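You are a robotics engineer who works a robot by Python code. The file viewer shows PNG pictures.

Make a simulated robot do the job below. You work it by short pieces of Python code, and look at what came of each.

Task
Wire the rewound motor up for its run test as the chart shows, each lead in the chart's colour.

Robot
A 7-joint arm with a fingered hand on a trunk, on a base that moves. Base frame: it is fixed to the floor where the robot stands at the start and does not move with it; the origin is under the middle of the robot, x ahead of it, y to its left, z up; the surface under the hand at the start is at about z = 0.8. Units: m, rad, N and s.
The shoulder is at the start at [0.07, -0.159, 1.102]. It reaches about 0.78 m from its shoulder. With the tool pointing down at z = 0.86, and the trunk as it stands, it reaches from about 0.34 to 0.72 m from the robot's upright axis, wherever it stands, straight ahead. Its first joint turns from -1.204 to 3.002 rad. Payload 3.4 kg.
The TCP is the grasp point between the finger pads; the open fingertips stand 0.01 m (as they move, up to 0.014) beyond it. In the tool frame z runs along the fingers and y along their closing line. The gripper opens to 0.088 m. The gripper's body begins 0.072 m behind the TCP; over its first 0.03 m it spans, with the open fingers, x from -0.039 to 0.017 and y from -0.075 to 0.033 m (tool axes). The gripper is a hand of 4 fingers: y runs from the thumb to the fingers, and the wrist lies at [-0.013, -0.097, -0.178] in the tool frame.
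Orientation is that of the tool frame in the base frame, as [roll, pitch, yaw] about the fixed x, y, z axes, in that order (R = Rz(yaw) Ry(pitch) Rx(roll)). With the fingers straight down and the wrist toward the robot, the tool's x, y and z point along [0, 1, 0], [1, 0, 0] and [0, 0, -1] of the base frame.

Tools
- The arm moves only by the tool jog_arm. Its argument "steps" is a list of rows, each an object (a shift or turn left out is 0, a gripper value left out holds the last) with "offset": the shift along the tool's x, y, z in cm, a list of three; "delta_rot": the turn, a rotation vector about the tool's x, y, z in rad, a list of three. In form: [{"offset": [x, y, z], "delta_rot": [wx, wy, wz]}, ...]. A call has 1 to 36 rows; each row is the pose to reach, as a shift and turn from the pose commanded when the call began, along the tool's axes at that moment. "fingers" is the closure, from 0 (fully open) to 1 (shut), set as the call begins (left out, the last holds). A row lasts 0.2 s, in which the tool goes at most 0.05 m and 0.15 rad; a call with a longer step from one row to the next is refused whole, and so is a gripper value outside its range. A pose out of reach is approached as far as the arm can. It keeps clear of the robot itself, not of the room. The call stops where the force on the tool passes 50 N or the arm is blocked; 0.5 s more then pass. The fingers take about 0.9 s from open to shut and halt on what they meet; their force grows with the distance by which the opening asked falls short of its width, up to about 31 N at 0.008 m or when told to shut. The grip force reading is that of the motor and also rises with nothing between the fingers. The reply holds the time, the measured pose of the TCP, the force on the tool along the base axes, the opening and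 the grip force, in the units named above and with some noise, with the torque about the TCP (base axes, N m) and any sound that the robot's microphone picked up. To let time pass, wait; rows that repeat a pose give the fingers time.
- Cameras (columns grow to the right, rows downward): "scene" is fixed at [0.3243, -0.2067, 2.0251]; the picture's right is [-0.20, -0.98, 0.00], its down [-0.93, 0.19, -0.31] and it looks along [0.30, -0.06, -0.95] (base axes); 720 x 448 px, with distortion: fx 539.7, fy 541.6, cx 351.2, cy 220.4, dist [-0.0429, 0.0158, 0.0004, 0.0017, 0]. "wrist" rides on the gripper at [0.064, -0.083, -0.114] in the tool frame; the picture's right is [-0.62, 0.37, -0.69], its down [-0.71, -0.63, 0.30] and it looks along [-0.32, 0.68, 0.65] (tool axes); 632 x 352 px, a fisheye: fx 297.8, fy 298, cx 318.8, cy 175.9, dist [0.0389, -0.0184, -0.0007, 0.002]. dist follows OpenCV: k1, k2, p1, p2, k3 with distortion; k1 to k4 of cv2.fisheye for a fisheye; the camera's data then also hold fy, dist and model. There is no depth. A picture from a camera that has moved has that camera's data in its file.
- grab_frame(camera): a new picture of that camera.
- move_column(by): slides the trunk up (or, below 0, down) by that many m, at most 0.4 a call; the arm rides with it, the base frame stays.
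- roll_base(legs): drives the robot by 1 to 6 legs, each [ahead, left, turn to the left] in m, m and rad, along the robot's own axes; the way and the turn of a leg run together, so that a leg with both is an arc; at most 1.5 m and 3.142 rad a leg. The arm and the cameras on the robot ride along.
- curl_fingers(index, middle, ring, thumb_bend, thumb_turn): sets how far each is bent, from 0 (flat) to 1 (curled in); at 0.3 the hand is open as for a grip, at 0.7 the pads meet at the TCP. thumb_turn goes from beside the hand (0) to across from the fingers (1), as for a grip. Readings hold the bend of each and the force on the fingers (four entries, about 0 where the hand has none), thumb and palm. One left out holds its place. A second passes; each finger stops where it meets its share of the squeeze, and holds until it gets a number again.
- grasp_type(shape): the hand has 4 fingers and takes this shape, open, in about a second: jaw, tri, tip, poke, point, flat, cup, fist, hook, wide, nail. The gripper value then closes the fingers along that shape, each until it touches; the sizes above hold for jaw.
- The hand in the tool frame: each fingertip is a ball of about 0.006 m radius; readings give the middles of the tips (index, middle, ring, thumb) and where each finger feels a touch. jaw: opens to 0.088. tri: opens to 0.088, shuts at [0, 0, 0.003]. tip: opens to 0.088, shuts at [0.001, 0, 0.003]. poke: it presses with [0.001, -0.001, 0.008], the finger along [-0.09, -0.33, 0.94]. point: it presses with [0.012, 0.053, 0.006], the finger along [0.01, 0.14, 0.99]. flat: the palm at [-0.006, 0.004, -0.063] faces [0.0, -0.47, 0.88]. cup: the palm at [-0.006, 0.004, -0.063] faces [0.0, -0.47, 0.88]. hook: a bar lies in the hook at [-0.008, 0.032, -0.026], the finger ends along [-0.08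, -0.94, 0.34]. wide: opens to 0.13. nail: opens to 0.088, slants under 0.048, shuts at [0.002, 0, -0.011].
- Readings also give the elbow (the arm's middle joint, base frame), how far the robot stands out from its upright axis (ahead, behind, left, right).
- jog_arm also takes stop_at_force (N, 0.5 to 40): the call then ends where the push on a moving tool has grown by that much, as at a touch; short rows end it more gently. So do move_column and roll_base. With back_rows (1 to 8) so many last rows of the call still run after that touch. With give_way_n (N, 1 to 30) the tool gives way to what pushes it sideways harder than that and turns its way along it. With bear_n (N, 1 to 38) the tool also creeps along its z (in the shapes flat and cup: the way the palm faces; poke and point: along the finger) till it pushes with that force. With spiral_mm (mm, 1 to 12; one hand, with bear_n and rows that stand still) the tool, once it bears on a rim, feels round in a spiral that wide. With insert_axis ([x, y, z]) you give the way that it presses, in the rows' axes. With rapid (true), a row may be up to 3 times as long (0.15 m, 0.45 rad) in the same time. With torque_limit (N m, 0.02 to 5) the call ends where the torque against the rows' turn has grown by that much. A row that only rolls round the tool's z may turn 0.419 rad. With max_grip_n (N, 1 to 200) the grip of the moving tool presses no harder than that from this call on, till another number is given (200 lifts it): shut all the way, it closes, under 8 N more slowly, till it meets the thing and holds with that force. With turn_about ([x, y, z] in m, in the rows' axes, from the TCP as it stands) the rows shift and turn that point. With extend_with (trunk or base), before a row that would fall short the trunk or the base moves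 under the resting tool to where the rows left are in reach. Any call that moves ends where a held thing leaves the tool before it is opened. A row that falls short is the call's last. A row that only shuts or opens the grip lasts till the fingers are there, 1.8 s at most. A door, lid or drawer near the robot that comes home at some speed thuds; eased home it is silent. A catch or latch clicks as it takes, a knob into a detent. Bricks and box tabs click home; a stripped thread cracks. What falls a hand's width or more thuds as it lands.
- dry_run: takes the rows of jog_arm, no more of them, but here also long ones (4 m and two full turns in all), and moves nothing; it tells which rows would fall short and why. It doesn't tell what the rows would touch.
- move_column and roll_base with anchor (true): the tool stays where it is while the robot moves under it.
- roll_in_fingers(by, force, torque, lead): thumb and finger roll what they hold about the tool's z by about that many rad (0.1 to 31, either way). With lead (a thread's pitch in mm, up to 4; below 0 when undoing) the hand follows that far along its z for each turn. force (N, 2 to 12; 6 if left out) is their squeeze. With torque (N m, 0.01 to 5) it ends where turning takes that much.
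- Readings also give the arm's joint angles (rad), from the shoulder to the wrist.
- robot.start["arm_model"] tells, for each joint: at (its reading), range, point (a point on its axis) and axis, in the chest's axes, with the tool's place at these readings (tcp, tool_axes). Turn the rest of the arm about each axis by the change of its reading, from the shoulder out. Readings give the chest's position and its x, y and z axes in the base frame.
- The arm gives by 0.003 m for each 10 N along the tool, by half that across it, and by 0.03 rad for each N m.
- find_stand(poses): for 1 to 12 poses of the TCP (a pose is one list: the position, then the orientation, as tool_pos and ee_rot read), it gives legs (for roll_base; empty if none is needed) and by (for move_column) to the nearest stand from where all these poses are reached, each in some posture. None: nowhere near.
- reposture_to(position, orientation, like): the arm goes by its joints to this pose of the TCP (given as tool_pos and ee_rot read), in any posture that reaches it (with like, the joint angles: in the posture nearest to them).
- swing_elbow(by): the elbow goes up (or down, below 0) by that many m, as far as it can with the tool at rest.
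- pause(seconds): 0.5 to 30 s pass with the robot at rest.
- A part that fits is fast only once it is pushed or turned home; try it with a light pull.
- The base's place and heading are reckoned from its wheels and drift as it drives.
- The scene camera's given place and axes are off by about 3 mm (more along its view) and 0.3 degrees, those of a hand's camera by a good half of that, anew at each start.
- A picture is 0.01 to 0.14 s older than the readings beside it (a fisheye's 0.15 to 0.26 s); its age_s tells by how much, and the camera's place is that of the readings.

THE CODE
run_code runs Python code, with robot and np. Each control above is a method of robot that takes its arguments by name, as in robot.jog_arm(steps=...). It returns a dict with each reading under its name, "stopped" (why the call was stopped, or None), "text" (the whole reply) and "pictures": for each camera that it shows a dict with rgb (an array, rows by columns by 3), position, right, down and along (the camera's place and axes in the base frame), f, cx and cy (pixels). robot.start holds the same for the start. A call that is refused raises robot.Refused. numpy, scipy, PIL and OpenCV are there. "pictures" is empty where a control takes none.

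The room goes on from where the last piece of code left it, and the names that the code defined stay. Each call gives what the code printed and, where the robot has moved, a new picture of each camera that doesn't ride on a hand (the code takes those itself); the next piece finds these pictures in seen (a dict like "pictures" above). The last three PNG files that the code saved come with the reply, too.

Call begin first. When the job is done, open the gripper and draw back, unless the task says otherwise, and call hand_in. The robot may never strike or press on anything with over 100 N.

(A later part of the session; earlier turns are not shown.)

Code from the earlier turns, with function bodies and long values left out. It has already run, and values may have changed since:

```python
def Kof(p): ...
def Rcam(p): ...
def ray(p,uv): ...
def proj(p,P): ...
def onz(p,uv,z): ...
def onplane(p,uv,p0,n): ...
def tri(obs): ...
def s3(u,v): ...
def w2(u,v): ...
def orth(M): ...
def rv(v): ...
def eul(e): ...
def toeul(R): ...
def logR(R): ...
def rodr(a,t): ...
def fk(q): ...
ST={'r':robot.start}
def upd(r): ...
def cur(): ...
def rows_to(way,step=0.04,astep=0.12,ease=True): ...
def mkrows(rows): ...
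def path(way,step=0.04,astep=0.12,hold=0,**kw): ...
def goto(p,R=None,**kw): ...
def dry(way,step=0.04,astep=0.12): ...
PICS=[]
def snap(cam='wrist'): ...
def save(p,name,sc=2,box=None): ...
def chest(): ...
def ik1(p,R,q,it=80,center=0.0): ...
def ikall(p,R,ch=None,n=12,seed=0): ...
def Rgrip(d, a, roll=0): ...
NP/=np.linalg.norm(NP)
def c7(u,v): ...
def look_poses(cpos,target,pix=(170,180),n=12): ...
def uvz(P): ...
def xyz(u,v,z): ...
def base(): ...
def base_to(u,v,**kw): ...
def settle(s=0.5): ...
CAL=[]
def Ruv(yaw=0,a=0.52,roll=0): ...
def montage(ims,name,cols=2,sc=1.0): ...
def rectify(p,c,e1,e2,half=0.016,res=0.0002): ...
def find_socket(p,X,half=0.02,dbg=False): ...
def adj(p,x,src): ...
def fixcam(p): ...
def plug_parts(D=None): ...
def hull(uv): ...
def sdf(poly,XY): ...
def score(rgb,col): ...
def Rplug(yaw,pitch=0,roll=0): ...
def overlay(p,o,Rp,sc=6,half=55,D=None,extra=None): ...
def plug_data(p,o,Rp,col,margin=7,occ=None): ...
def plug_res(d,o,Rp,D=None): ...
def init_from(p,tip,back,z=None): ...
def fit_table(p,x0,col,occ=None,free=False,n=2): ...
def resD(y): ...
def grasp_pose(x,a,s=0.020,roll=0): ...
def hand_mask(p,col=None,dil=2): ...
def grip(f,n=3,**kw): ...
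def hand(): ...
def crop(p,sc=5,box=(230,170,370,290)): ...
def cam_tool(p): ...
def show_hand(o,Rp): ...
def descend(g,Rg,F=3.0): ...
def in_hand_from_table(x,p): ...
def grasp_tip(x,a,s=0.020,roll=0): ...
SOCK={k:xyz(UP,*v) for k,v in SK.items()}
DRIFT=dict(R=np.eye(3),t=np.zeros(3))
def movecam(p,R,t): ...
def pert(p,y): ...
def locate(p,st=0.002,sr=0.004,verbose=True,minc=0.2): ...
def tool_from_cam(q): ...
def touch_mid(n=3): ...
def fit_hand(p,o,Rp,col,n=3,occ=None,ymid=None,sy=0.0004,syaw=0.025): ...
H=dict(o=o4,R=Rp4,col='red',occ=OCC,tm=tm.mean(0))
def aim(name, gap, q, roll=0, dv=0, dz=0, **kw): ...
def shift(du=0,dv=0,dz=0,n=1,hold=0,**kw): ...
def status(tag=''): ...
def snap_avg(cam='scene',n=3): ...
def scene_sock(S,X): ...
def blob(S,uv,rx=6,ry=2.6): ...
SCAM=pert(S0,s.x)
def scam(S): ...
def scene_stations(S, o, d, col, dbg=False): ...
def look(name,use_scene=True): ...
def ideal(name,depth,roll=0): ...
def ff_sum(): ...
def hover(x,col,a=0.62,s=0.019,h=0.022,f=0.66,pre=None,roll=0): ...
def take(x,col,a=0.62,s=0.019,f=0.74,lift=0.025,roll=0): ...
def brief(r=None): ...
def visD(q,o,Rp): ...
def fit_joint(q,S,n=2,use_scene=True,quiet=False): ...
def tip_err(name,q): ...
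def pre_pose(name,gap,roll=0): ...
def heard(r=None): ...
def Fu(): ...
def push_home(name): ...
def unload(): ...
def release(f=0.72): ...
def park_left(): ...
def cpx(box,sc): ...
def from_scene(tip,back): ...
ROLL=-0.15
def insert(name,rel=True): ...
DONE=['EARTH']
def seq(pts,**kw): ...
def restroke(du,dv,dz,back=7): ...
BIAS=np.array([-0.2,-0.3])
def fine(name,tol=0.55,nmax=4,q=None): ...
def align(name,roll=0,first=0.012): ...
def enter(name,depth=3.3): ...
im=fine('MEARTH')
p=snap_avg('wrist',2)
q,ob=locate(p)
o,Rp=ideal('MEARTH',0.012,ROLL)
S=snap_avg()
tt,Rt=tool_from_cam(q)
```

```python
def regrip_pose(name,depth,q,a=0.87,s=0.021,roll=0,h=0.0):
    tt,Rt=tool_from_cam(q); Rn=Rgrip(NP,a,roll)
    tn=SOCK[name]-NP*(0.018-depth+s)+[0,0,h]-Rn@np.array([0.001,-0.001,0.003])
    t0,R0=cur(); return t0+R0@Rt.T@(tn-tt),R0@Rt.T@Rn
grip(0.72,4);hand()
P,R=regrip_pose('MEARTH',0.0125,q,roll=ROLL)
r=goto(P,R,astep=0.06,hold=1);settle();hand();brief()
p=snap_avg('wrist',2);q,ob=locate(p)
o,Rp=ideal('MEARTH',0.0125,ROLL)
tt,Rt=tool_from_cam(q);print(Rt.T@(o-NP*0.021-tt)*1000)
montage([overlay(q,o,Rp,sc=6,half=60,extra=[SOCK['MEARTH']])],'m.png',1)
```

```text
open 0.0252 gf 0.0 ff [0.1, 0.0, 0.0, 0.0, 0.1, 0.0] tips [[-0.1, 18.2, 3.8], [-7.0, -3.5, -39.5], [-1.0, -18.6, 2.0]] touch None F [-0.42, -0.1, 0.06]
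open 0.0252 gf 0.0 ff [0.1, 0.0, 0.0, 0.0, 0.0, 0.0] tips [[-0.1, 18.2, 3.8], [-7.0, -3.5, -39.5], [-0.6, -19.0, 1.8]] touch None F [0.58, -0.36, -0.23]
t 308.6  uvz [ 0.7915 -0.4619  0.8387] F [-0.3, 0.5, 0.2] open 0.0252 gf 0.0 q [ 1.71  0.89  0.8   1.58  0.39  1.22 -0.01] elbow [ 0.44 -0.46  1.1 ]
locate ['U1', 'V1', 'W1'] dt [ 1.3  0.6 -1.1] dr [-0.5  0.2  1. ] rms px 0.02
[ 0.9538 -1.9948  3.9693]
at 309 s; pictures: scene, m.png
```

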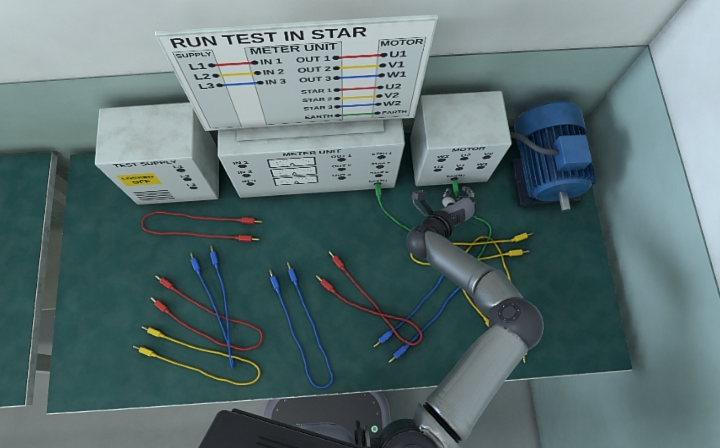

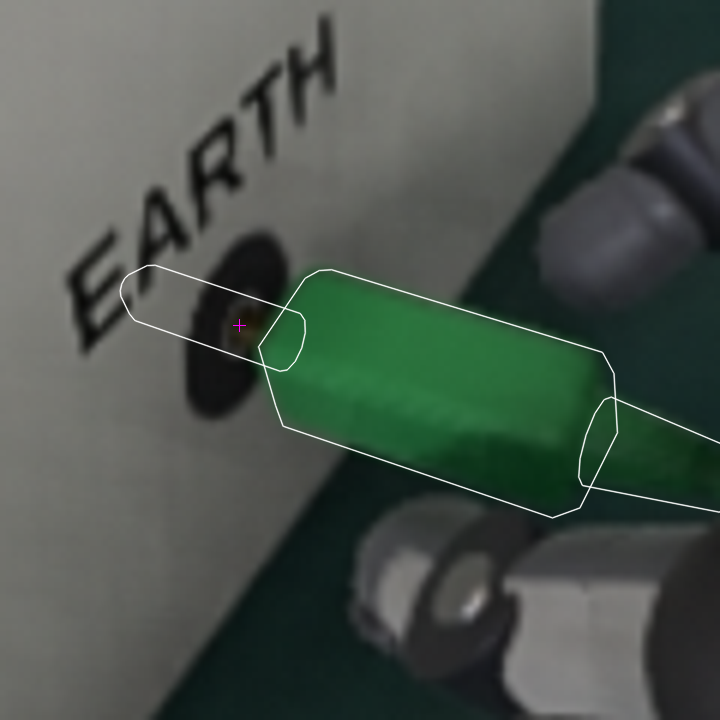

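```python
def push_only(fmax=20,n=14):
    snapped=False;k=0
    for i in range(n):
        r=shift(0.002,hold=2); h=heard(); F=Fu()
        print('  push',i,np.round(uvz(r['mean force']),1),round(uvz(r['tool_pos'])[0]*1000,1),h,np.round(r['moment'],2),np.round(np.array(r['fingertips'])[[0,3]]*1000,1).tolist())
        if 'snap' in h: snapped=True
        if snapped:
            k+=1
            if k>=2 and F<-11.5 or k>=4: break
        if F<-fmax or (abs(r['fingertips'][0][0]-r['fingertips'][3][0])>0.007 and not snapped): break
    p=snap(); im=crop(p,4,(220,150,360,290))
    return snapped,im
r=grip(1.0,8,max_grip_n=8);r=grip(1.0,4,max_grip_n=22);hand()
sn,im=push_only();save(im,'m.png',1.3)
```

```text
open 0.0057 gf 21.9 ff [20.2, 0.1, 0.0, 0.0, 20.0, 0.0] tips [[1.6, 6.6, 2.9], [-6.8, -2.5, -48.6], [-0.3, -11.0, 1.6]] touch [[0.0009, 0.0042, 0.0029], None, None, [0.0004, -0.0075, 0.0021]] F [0.1, -0.47, 0.12]
  push 0 [-3.2 -0.   0.2] 791.3  [-0.03 -0.02 -0.02] [[1.6, 6.6, 2.9], [-0.3, -11.0, 1.6]]
  push 1 [-6.7  0.1 -0.1] 791.8  [0.02 0.02 0.  ] [[1.6, 6.6, 2.9], [-0.8, -10.4, 1.3]]
  push 2 [-8.3  0.5  0.3] 792.9  [-0.03 -0.01 -0.03] [[1.6, 6.6, 2.9], [-0.8, -10.4, 1.3]]
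  push 3 [-11.8   1.   -0. ] 793.5  [-0.01 -0.02 -0.02] [[1.6, 6.6, 2.9], [-0.8, -10.4, 1.3]]
  push 4 [-9.8  0.4 -0.2] 797.4 heard: snap [ 0.03  0.04 -0.01] [[1.6, 6.6, 2.9], [-0.3, -10.7, 1.5]]
  push 5 [-10.7   0.   -0.1] 797.0  [-0.02 -0.02  0.  ] [[1.6, 6.6, 2.9], [-0.3, -10.7, 1.5]]
  push 6 [-14.2   1.7  -0.4] 798.6  [ 0.02  0.03 -0.05] [[1.6, 6.6, 2.9], [-0.2, -10.7, 1.6]]
at 317 s; pictures: scene, m.png
```

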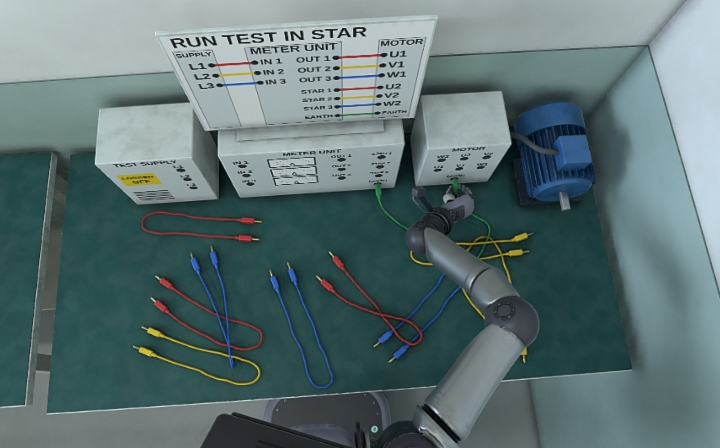

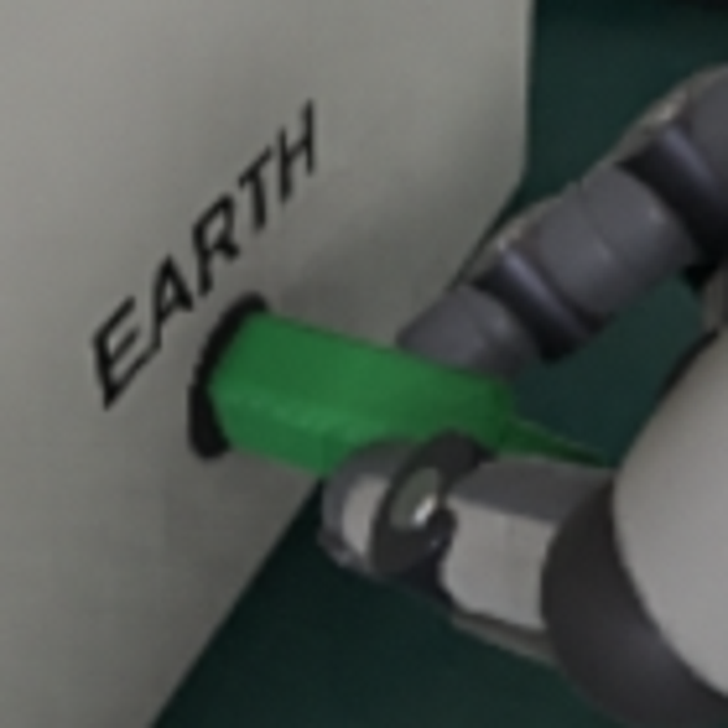

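```python
unload();p=release();DONE.append('MEARTH')
r=path([(xyz(0.66,-0.46,0.93),Ruv(0,0.6)),(xyz(0.56,-0.47,0.88),Ruv(0.2,0.35))],hold=1);settle();brief()
p=snap_avg('wrist',2);save(p,'w1.png',3.2,(60,0,500,352))
r=path([(xyz(0.6,-0.4,0.98),Ruv(0.2,0.5)),(xyz(0.62,-0.05,1.0),Ruv(0.5,0.5))],hold=1);brief()
S=snap_avg();save(S,'c1.png',6,(350,170,570,380))
```

```text
unloaded TCP [ 796.  -461.6  836.7] F [0.2 1.  0.2] ff 19.6 21.0 tips [[1.6, 6.6, 2.9], [2.1, -10.3, 2.6]]  
t 325.6  uvz [ 0.5587 -0.471   0.8795] F [0.6, 0.1, 0.0] open 0.0248 gf 0.1 q [ 2.15  1.83  0.83  2.39  0.62  1.55 -1.03] elbow [ 0.21 -0.53  1.05]
t 328.9  uvz [ 0.6209 -0.0482  1.0013] F [0.7, 0.6, 1.2] open 0.0248 gf 0.0 q [ 2.14  0.2   1.29  2.02  1.39  1.7  -0.17] elbow [ 0.49 -0.29  1.24]
at 329 s; pictures: scene, w1.png, c1.png
```

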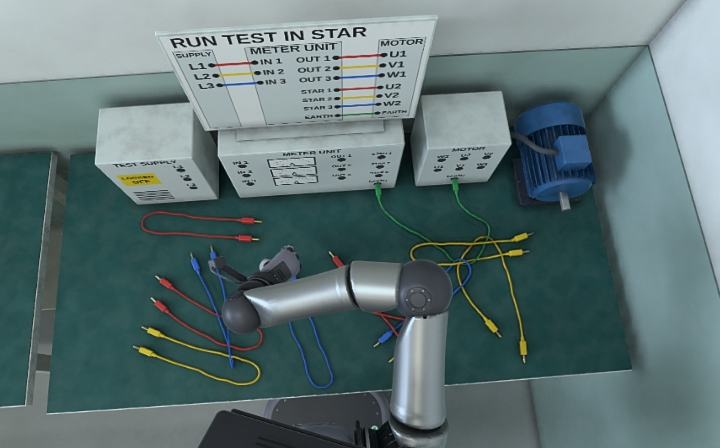

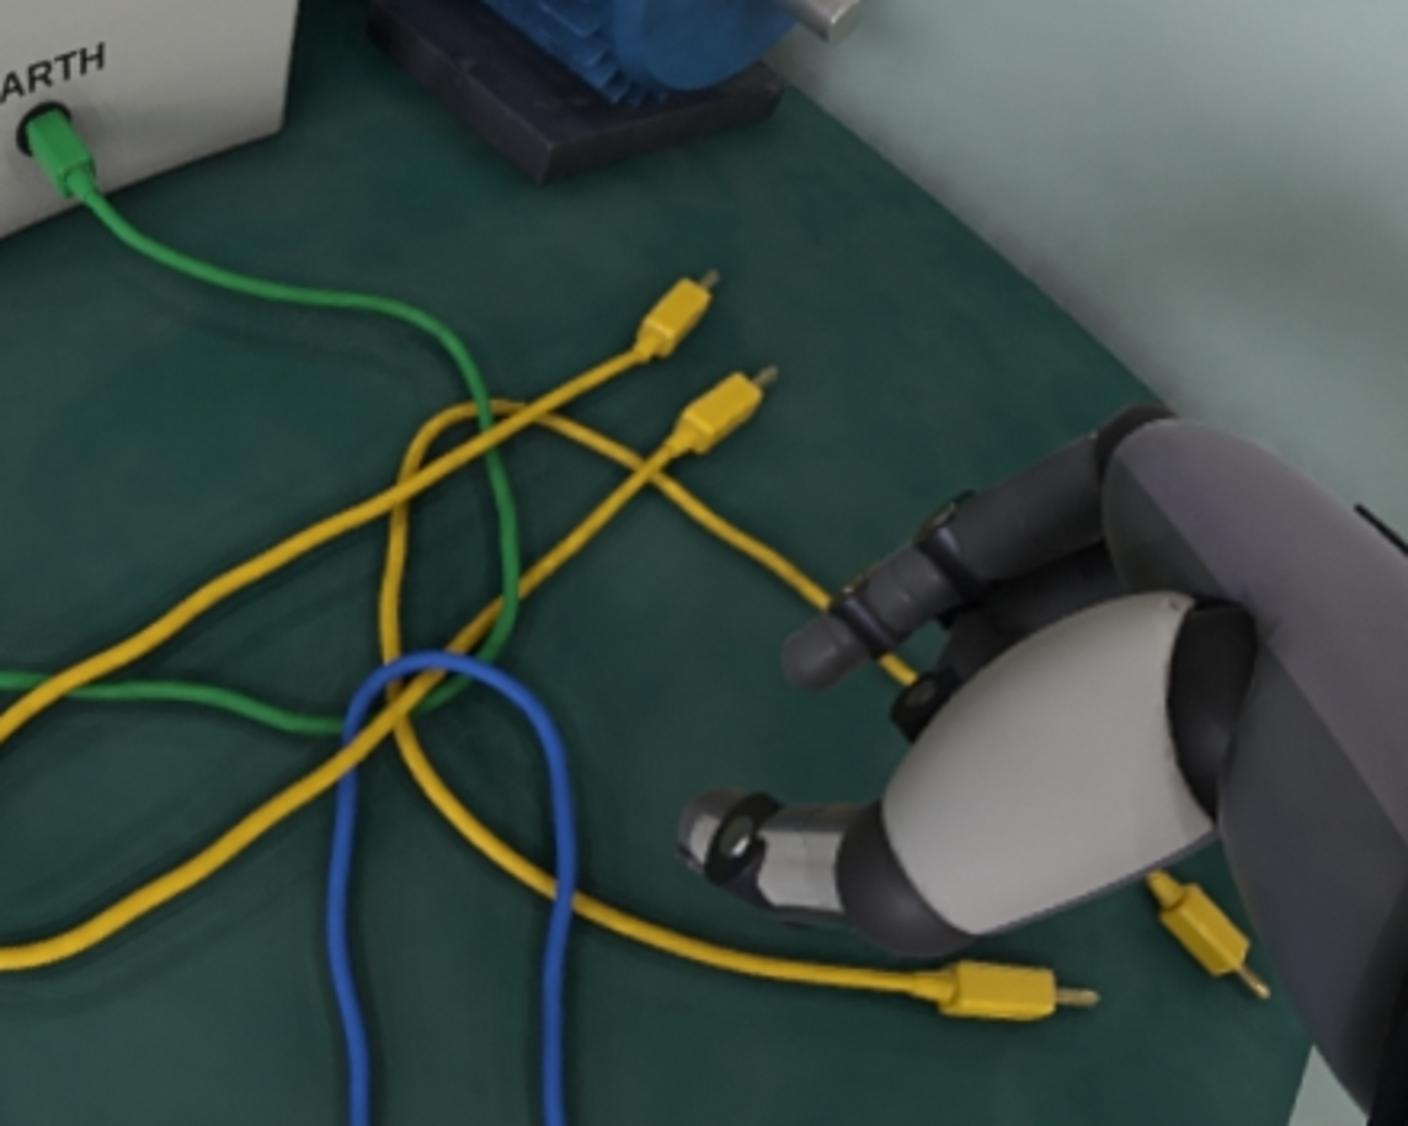

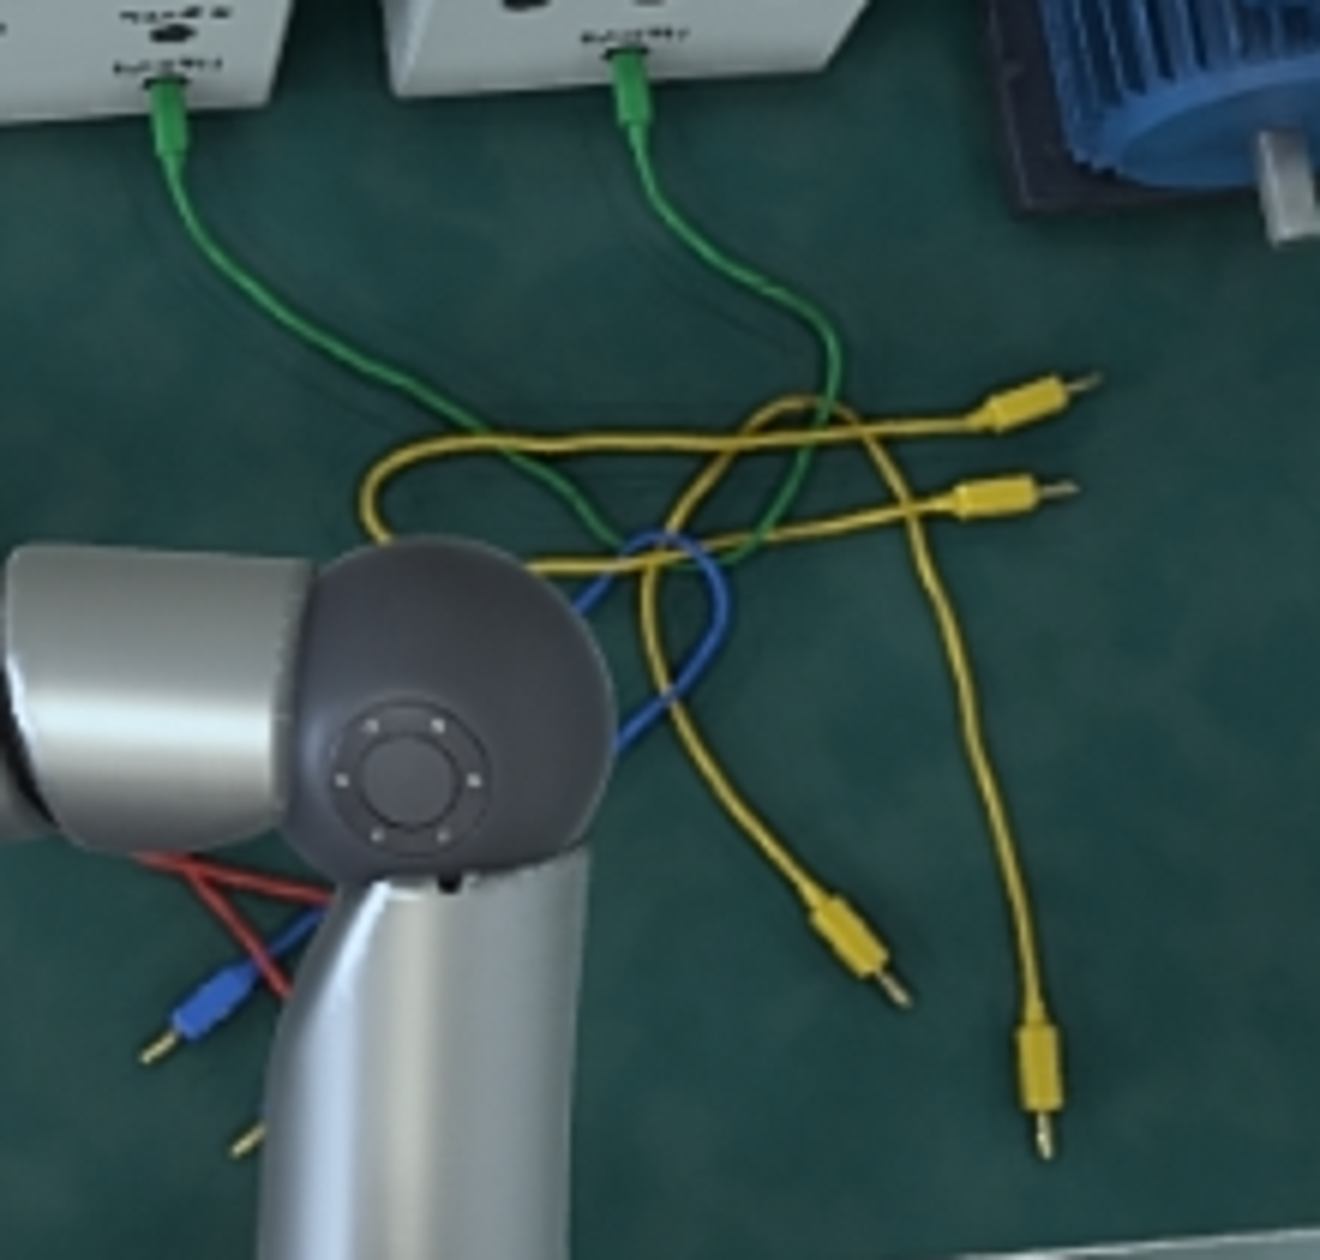

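```python
c=cpx((350,170),6)
xy=from_scene(c(1100,380),c(985,413))
g,Rg=grasp_tip(xy,0.5)
for m,q,el in sorted(ikall(g,Rg,n=20),key=lambda x:-x[0])[:6]: print(round(m,2),np.round(q,2),np.round(uvz(el),2))
way=[(xyz(0.62,-0.45,1.0),Ruv(0,0.5)),(g+[0,0,0.08],Rg),(g,Rg),(g+[0,0,0.1],Rg),(xyz(0.62,-0.4,1.1),Ruv(-0.3,0.5)),(xyz(0.62,-0.2,1.3),Ruv(0,0.5))]
print(dry(way))
print('wrist',uvz(g+Rg@[-0.013,-0.097,-0.178]),'cam',uvz(g+Rg@[0.075,-0.1,-0.13]))
print('motor shaft',uvz(tri([(fixcam(CAL[4]),np.array([429,110.])),(SCAM,s3(1699,628))])[0]))
print('wall',uvz(onz(SCAM,s3(1780,560),0.8)))
```

```text
plug face uvz [ 0.677 -0.62   0.806] yaw rel -78
0.48 [ 1.26  0.14 -1.71  0.53 -2.04  1.53 -0.63] [ 0.51 -0.32  1.02]
0.47 [ 1.26  0.14 -1.72  0.53 -2.04  1.53 -0.63] [ 0.51 -0.32  1.02]
0.44 [ 1.35  0.14 -1.39  0.53  0.76 -1.46  2.56] [ 0.51 -0.33  1.03]
0.4 [ 1.53  0.59  0.67  0.54  1.75  1.6  -0.14] [ 0.49 -0.4   1.07]
0.4 [ 1.4   0.16 -1.23  0.53  0.58 -1.43  2.6 ] [ 0.51 -0.33  1.04]
0.4 [ 1.53  0.6   0.68  0.54  1.74  1.61 -0.14] [ 0.49 -0.4   1.07]
every row is in reach
fingertips at the last pose, as now bent (base frame): [[0.589, -0.295, 1.295], [0.565, -0.27, 1.33], [0.55, -0.265, 1.329], [0.594, -0.257, 1.296]]
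wrist [ 0.7478 -0.4838  0.9599] cam [ 0.7713 -0.5813  0.9599]
motor shaft [ 0.7077 -0.6853  0.9008]
wall [ 0.7905 -0.8117  0.8   ]
at 329 s; pictures: scene
```

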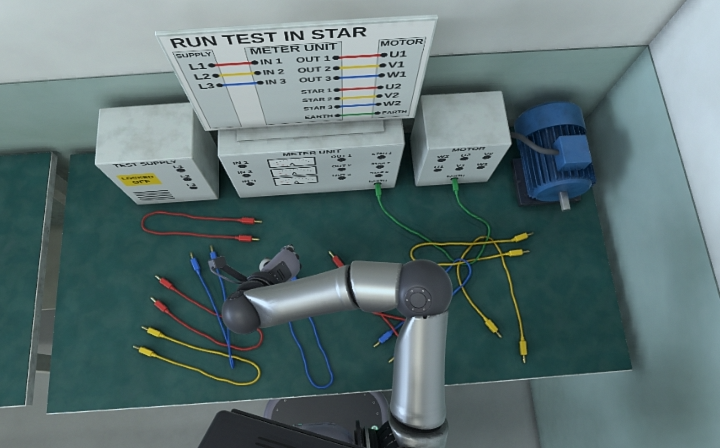

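```python
g,Rg=grasp_tip(xy,0.6)
r=path([(xyz(0.60,-0.45,1.0),Ruv(0,0.5)),(xyz(0.60,-0.58,0.95),Rg),(g+xyz(-0.05,0,0.05),Rg)],hold=1,fingers=0.66);brief()
r=goto(g+[0,0,0.042],Rg,step=0.01,stop_at_force=5);brief()
xy,im=hover(xy,'yellow',a=0.6);brief();save(im,'m.png',1);save(PICS[-1],'w1.png')
```

```text
t 335.3  uvz [ 0.622  -0.5983  0.8576] F [-0.2, 0.0, 0.0] open 0.028 gf 0.1 q [1.94 0.83 0.51 1.2  1.59 1.65 0.2 ] elbow [ 0.44 -0.46  1.14]
t 337.9  uvz [ 0.6715 -0.6     0.8528] F [0.4, -0.1, 0.3] open 0.028 gf 0.0 q [1.73 0.65 0.59 0.79 1.68 1.65 0.02] elbow [ 0.48 -0.41  1.11]
hover fit shift mm [-1.1 -0.7] deg 3.9 rms 0.176 pose err [ 0.  -1.   1.2]
t 339.4  uvz [ 0.673  -0.6002  0.8329] F [-0.4, -0.2, 0.4] open 0.028 gf 0.0 q [1.67 0.63 0.6  0.74 1.69 1.61 0.02] elbow [ 0.48 -0.41  1.1 ]
at 339 s; pictures: scene, m.png, w1.png
```

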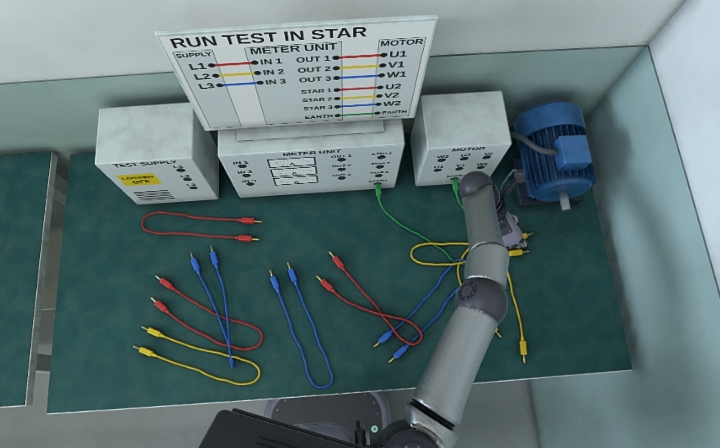

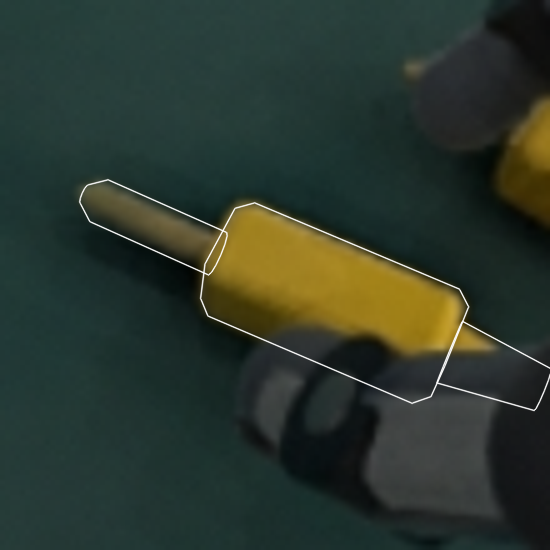

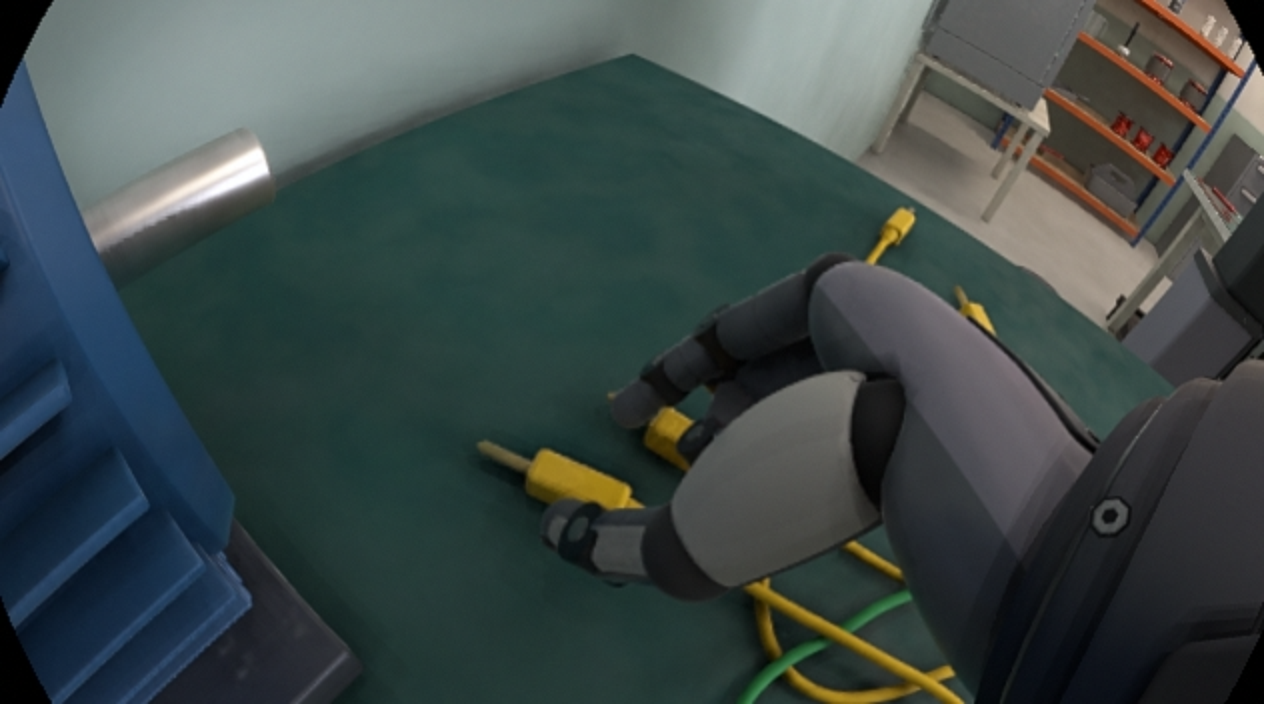

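```python
im0=take(xy,'yellow',a=0.6,f=0.76)
def carry(way,F=3.5,step=0.02,astep=0.1):
    r=path(way,step=step,astep=astep,stop_at_force=F); status(); return r
r=path([(xyz(0.62,-0.56,0.90),None),(xyz(0.60,-0.45,0.98),Ruv(-0.7,0.6))],step=0.02,hold=1);status();brief()
r=path([(xyz(0.60,-0.3,1.04),Ruv(-0.2,0.6))],step=0.02,hold=1);status();brief()
save(snap(),'w1.png')
```

```text
down 2 TCP-g [-0.7  1.9  1.4] ff [0.1, 0.1, 0.0, 0.1, 1.5, 0.0]
in hand: face [15.1 -0.4 16.6] tip [30.  -0.3 26.7] tilt 34.3 yaw 0.3 roll -0.3
open 0.0103 gf 8.9 ff [8.0, 0.0, 0.0, 0.1, 8.1, 0.1] tips [[2.3, 8.8, 3.3], [-7.3, -2.1, -48.8], [1.8, -11.3, 1.8]] touch [[0.0018, 0.0061, 0.0032], None, None, [0.0007, -0.005, 0.0022]] F [-0.24, -0.05, 0.13]
open 0.0103 gf 9.3 ff [7.8, 0.0, 0.0, 0.1, 8.0, 0.1] tips [[2.3, 8.8, 3.3], [-7.3, -2.1, -48.8], [2.2, -10.8, 1.9]] touch [[0.0024, 0.0054, 0.0025], None, None, [0.002, -0.0061, 0.0013]] F [0.08, 0.27, -0.19]
in hand: face [16.7 -0.8 13.9] tip [30.9 -0.9 25. ] tilt 38.3 yaw -0.5 roll 0.6
 TCP [ 599.2 -450.   977.3] F [-0.9 -0.4 -0.1] ff 8.3 8.3 tips [[1.3, 8.6, 3.1], [1.4, -10.0, 2.4]]  
t 352.2  uvz [ 0.5992 -0.45    0.9773] F [-0.9, -0.3, -0.1] open 0.0087 gf 8.9 q [2.62 0.84 0.37 2.11 1.46 1.72 0.19] elbow [ 0.37 -0.46  1.25]
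 TCP [ 598.2 -298.6 1041.3] F [-0.5 -0.3  0.5] ff 8.3 8.2 tips [[1.3, 8.6, 3.1], [1.4, -10.0, 2.4]]  
t 354.7  uvz [ 0.5982 -0.2986  1.0413] F [-0.5, -0.2, 0.5] open 0.0087 gf 9.5 q [2.7  0.63 0.72 2.3  1.61 1.68 0.06] elbow [ 0.37 -0.41  1.3 ]
at 355 s; pictures: scene, w1.png
```

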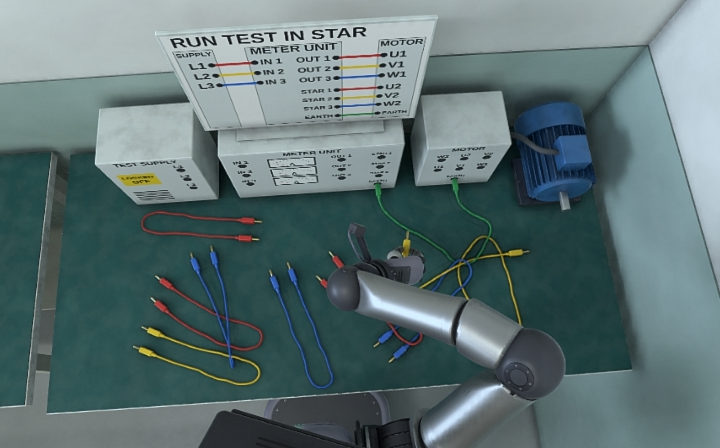

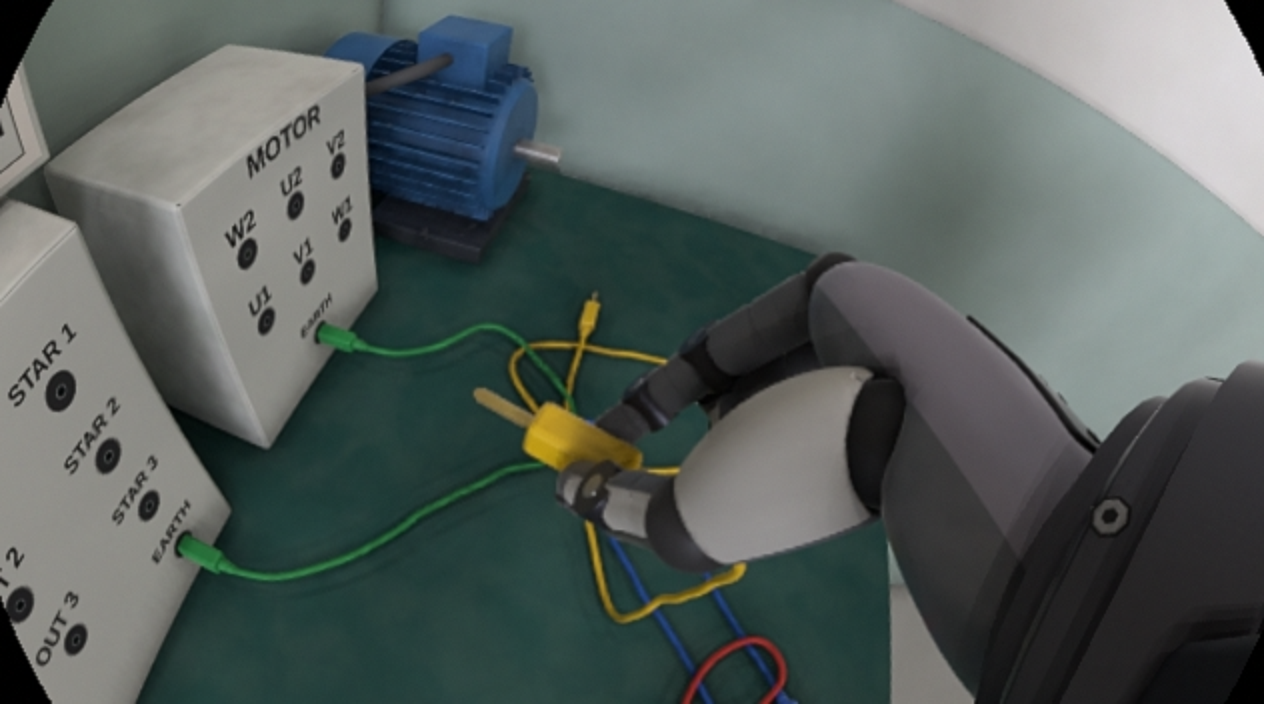

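```python
way=[(xyz(0.62,-0.12,1.08),Ruv(0.4,0.6)),(xyz(0.62,0.05,1.12),Ruv(0.9,0.6))]
print(dry(way))
r=carry(way[:1]);brief();S1=snap('scene')
r=carry(way[1:]);brief();S2=snap('scene')
montage([crop(S1,4,(350,170,570,380)),crop(S2,4,(350,170,570,380))],'m.png')
```

```text
every row is in reach
fingertips at the last pose, as now bent (base frame): [[0.631, -0.034, 1.119], [0.597, -0.051, 1.158], [0.586, -0.061, 1.155], [0.618, -0.02, 1.121]]
 TCP [ 620.8 -120.9 1080.6] F [-0.6 -0.8 -0.5] ff 7.9 7.8 tips [[1.3, 8.6, 3.1], [1.2, -10.8, 2.9]]  
t 362.5  uvz [ 0.6208 -0.1209  1.0806] F [-0.7, -0.7, -0.5] open 0.0076 gf 9.5 q [ 2.62  0.37  1.06  2.16  1.62  1.47 -0.21] elbow [ 0.39 -0.33  1.32]
 TCP [ 620.5   51.6 1119.4] F [ 0.1 -0.3 -0.2] ff 7.8 7.7 tips [[1.3, 8.6, 3.1], [1.2, -10.8, 2.9]]  
t 370.4  uvz [0.6205 0.0516 1.1194] F [0.1, -0.3, -0.2] open 0.0076 gf 9.1 q [ 2.52  0.09  1.28  1.81  1.61  1.3  -0.58] elbow [ 0.42 -0.26  1.32]
at 371 s; pictures: scene, m.png
```

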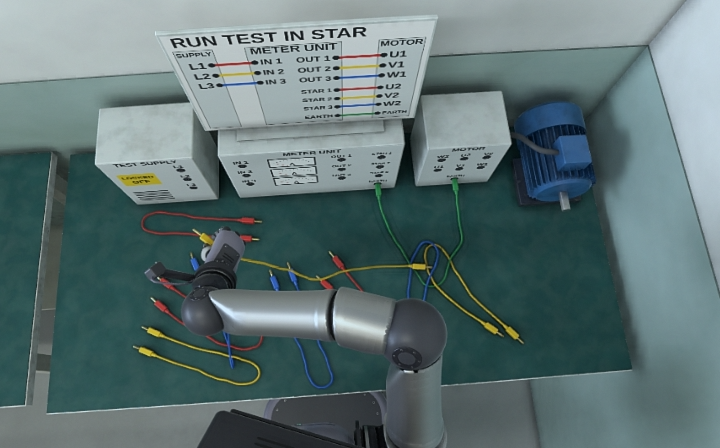

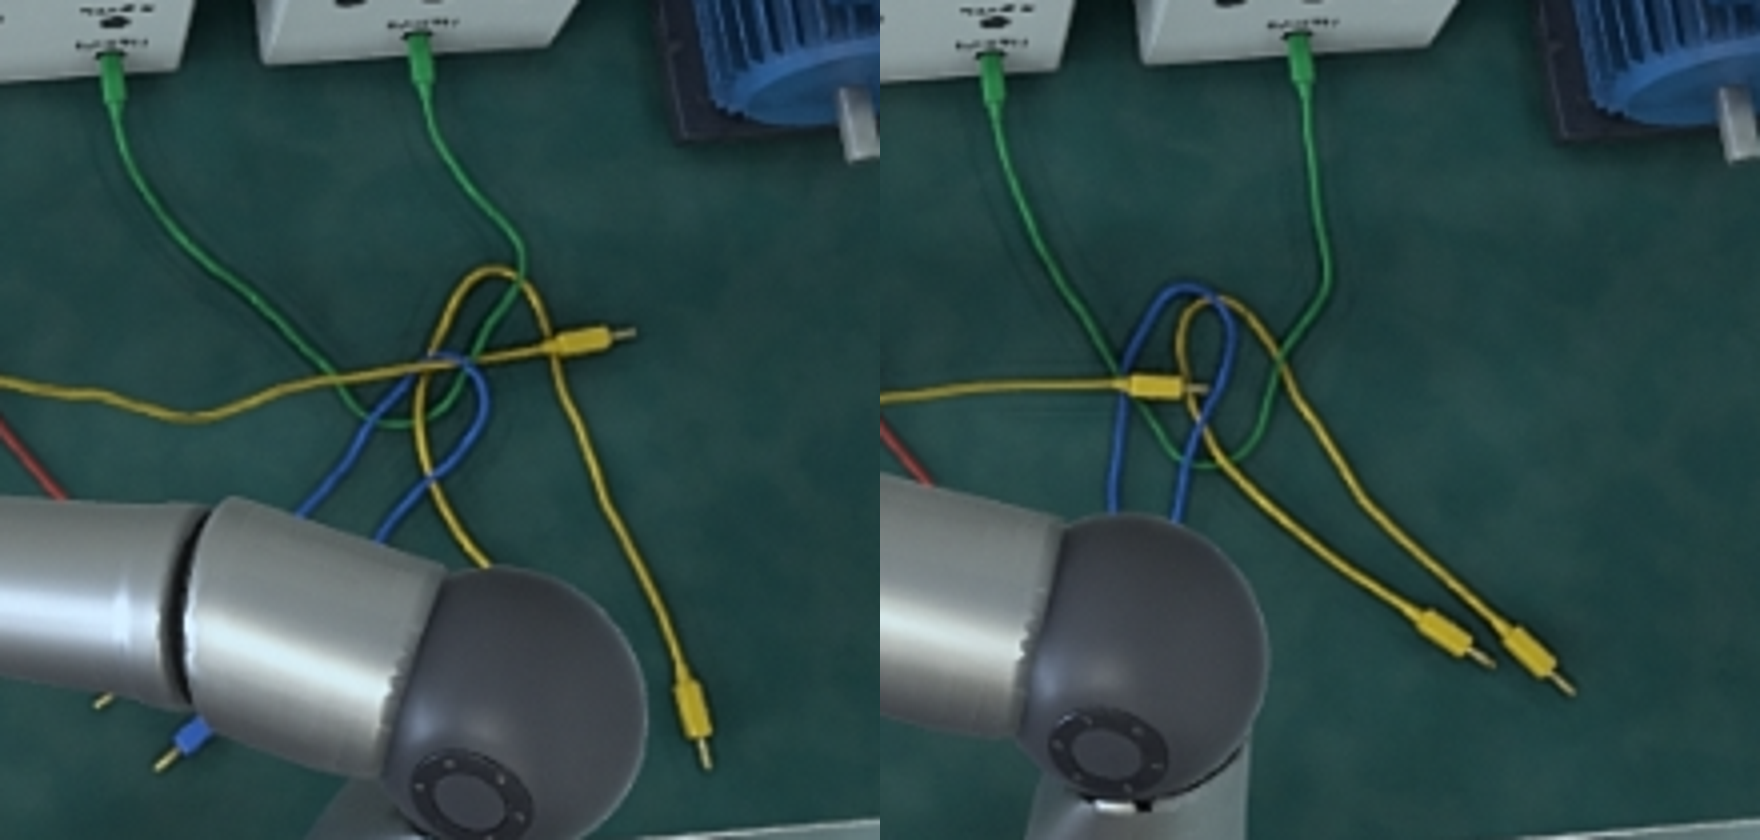

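```python
r=path([(xyz(0.60,0.07,1.2),Ruv(0.9,0.6))],step=0.015,hold=1);status()
r=upd(robot.move_column(by=0.11));status()
way=[(xyz(0.58,-0.05,1.38),Ruv(0.6,0.6)),(xyz(0.56,-0.2,1.41),Ruv(0.3,0.6))]
print(dry(way+[(xyz(0.55,-0.7,1.41),Ruv(0,0.6))]))
r=path(way,step=0.015,hold=1);status();brief();settle(1.0)
save(snap(),'w1.png')
```

```text
TCP [ 599.5   70.2 1199.6] F [-0.5  0.4  0.3] ff 7.7 7.7 tips [[1.3, 8.6, 3.1], [2.2, -10.7, 2.4]]  
 TCP [ 599.9   69.8 1309.6] F [ 0.1  0.7 -0.7] ff 7.7 7.7 tips [[1.3, 8.6, 3.1], [2.2, -10.7, 2.4]]  
would fall short: row 3 (row 3: joint 1, 6 at its end (1 is at the shoulder); short by 0.372 m and 0.227 rad; another posture of the arm reaches the last pose; with extend_with the robot looks for a place from which the rows are in reach)
fingertips at the last pose, as now bent (base frame): [[0.458, -0.773, 1.409], [0.424, -0.758, 1.448], [0.409, -0.755, 1.445], [0.462, -0.753, 1.41]]
 TCP [ 559.6 -199.1 1409.8] F [-0.6 -1.1 -0.7] ff 8.4 8.4 tips [[1.3, 8.6, 3.1], [0.7, -10.5, 2.4]]  
t 380.1  uvz [ 0.5596 -0.1991  1.4098] F [-0.7, -1.0, -0.7] open 0.0083 gf 9.4 q [ 2.9   0.59  1.28  1.78  1.84  1.94 -0.77] elbow [ 0.31 -0.39  1.44]
at 381 s; pictures: scene, w1.png
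```

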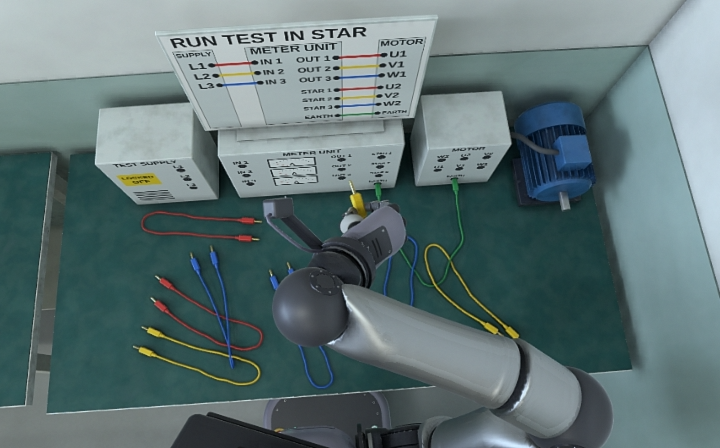

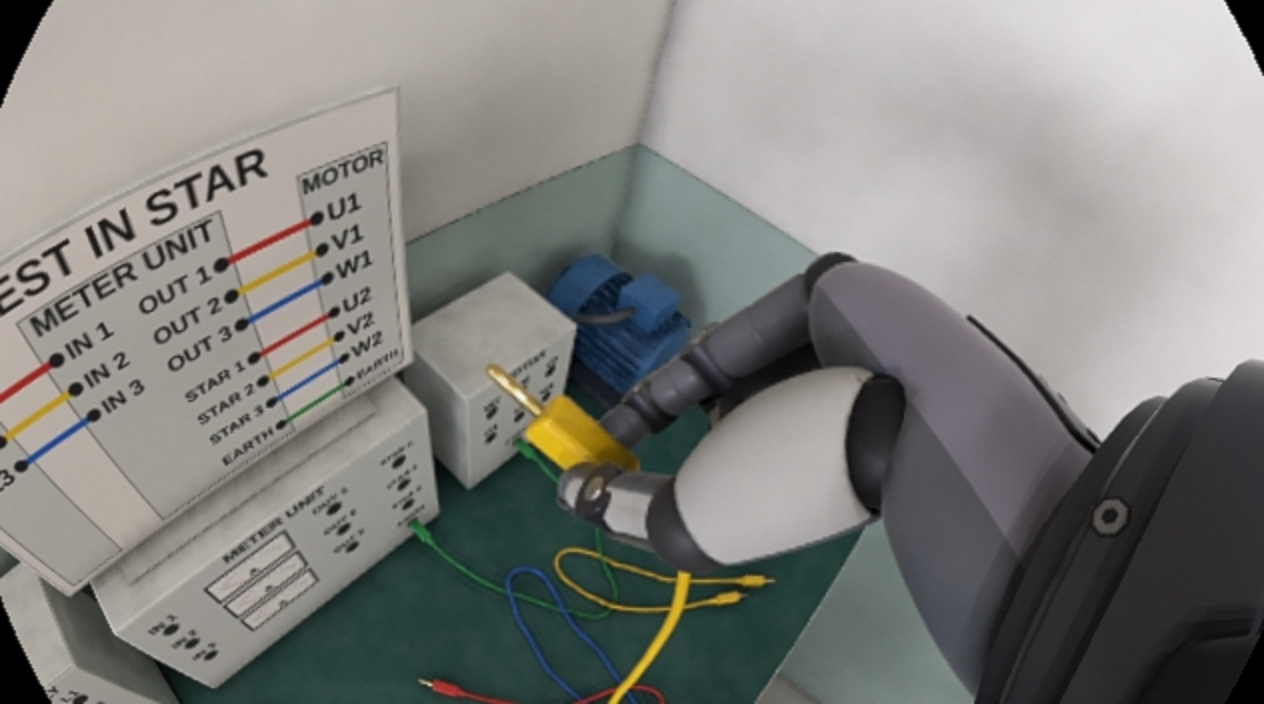

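```python
for yw,a,ro in [(0.3,0.6,-0.6),(0,0.9,-0.5),(0,1.1,0),(-0.4,1.1,-0.4),(0.3,0.9,-0.8),(0.8,0.6,0),(-0.3,0.8,-0.9)]:
    t=dry([(xyz(0.57,-0.3,1.40),Ruv(yw,a,ro)),(xyz(0.57,-0.70,1.39),Ruv(yw,a,ro)),(xyz(0.45,-0.68,1.15),Ruv(yw/2,a,ro/2)),(xyz(0.6,-0.66,0.82),Ruv(0,0.5,0))]); print(yw,a,ro,t.split('\n')[0][:200])
```

```text
0.3 0.6 -0.6 every row is in reach
0 0.9 -0.5 would fall short: row 1, 2 (row 1: joint 1, 6 at its end (1 is at the shoulder); short by 0.029 m and 0.175 rad; another posture of the arm reaches the last pose; with extend_with the robot looks for 
0 1.1 0 every row is in reach
-0.4 1.1 -0.4 would fall short: row 1, 2, 3, 4 (row 1: joint 1, 6 at its end (1 is at the shoulder); short by 0.063 m and 0.541 rad; another posture of the arm reaches the last pose; with extend_with the robot look
0.3 0.9 -0.8 would fall short: row 3 (row 3: joint 2 at its end (1 is at the shoulder); short by 0.006 m and 0.017 rad; another posture of the arm reaches the last pose; with extend_with the robot looks for a plac
0.8 0.6 0 would fall short: row 2 (row 2: joint 7 at its end (1 is at the shoulder); short by 0.015 m and 0.0 rad; another posture of the arm reaches the last pose; with extend_with the robot looks for a place 
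-0.3 0.8 -0.9 would fall short: row 1, 2, 3, 4 (row 1: joint 1, 6 at its end (1 is at the shoulder); short by 0.073 m and 0.75 rad; another posture of the arm reaches the last pose; with extend_with the robot looks
at 384 s; pictures: scene
```

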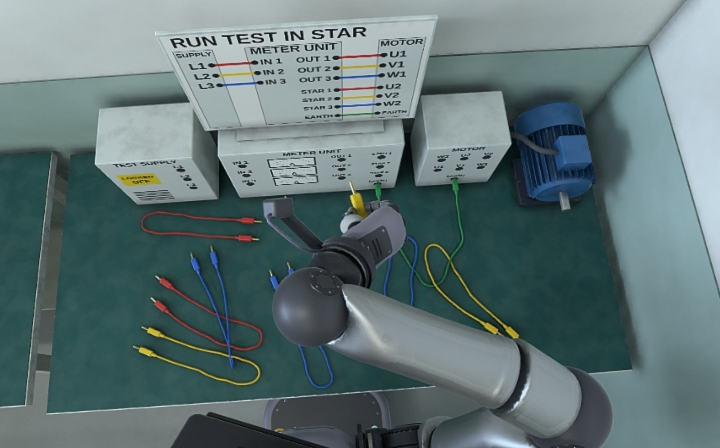

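```python
r=path([(xyz(0.57,-0.3,1.41),Ruv(0.3,0.6,-0.6)),(xyz(0.60,-0.68,1.40),Ruv(0.3,0.6,-0.6))],step=0.015,astep=0.06,hold=1);status();brief();settle(1.5)
p=snap();save(p,'w1.png')
```

```text
TCP [ 600.8 -680.  1399.6] F [ 0.4  1.1 -0.3] ff 7.7 8.2 tips [[1.6, 8.7, 2.9], [1.1, -10.8, 3.8]]  
t 392.8  uvz [ 0.6008 -0.68    1.3996] F [0.5, 1.0, -0.3] open 0.0078 gf 8.3 q [ 2.71  1.56  1.33  1.58  0.77  1.31 -2.15] elbow [ 0.27 -0.53  1.23]
at 395 s; pictures: scene, w1.png
```

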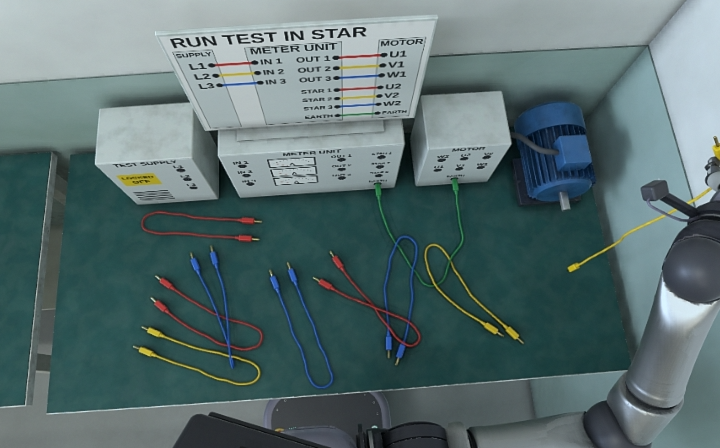

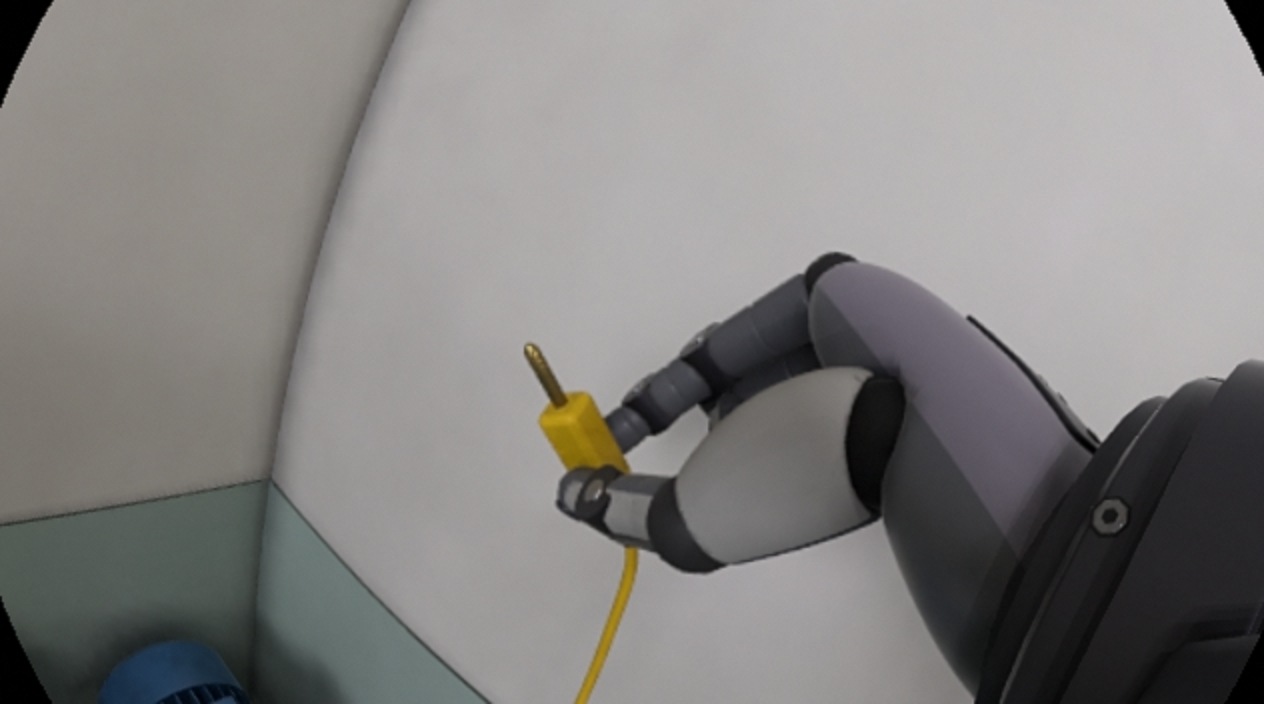

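```python
way=[(xyz(0.66,-0.72,1.38),Ruv(0.3,0.6,-0.6)),(xyz(0.65,-0.72,1.33),Ruv(0.3,0.6,-0.6)),(xyz(0.48,-0.72,1.14),Ruv(0.1,0.5,-0.4)),(xyz(0.47,-0.68,1.08),Ruv(0.1,0.4,-0.3))]
way2=[(xyz(0.62,-0.66,0.88),Ruv(0,0.1,0))]
print(dry(way+way2))
r=path(way,step=0.012,astep=0.06,hold=1);status();brief();S1=snap('scene')
r=path(way2,step=0.012,astep=0.06,hold=1);status();brief()
save(snap(),'w1.png');save(S1,'c1.png',2)
```

```text
every row is in reach
fingertips at the last pose, as now bent (base frame): [[0.532, -0.741, 0.879], [0.52, -0.728, 0.931], [0.506, -0.726, 0.935], [0.535, -0.721, 0.879]]
 TCP [ 471.7 -679.8 1079.8] F [ 0.1 -0.2 -0.6] ff 8.4 8.4 tips [[1.6, 8.7, 2.9], [1.1, -10.8, 3.8]]  
t 408.0  uvz [ 0.4717 -0.6798  1.0798] F [0.1, -0.2, -0.6] open 0.0081 gf 9.2 q [ 2.35  2.37  1.24  2.17  0.48  1.35 -1.89] elbow [ 0.12 -0.47  1.08]
 TCP [ 617.4 -662.   880.2] F [ 1.3  0.4 -0.8] ff 8.1 8.1 tips [[1.9, 9.1, 2.8], [2.7, -9.1, 2.2]]  
t 413.4  uvz [ 0.6174 -0.662   0.8802] F [1.3, 0.2, -0.8] open 0.0088 gf 9.0 q [ 2.07  1.15  0.28  1.35  1.18  0.88 -1.06] elbow [ 0.36 -0.51  1.24]
at 413 s; pictures: scene, w1.png, c1.png
```

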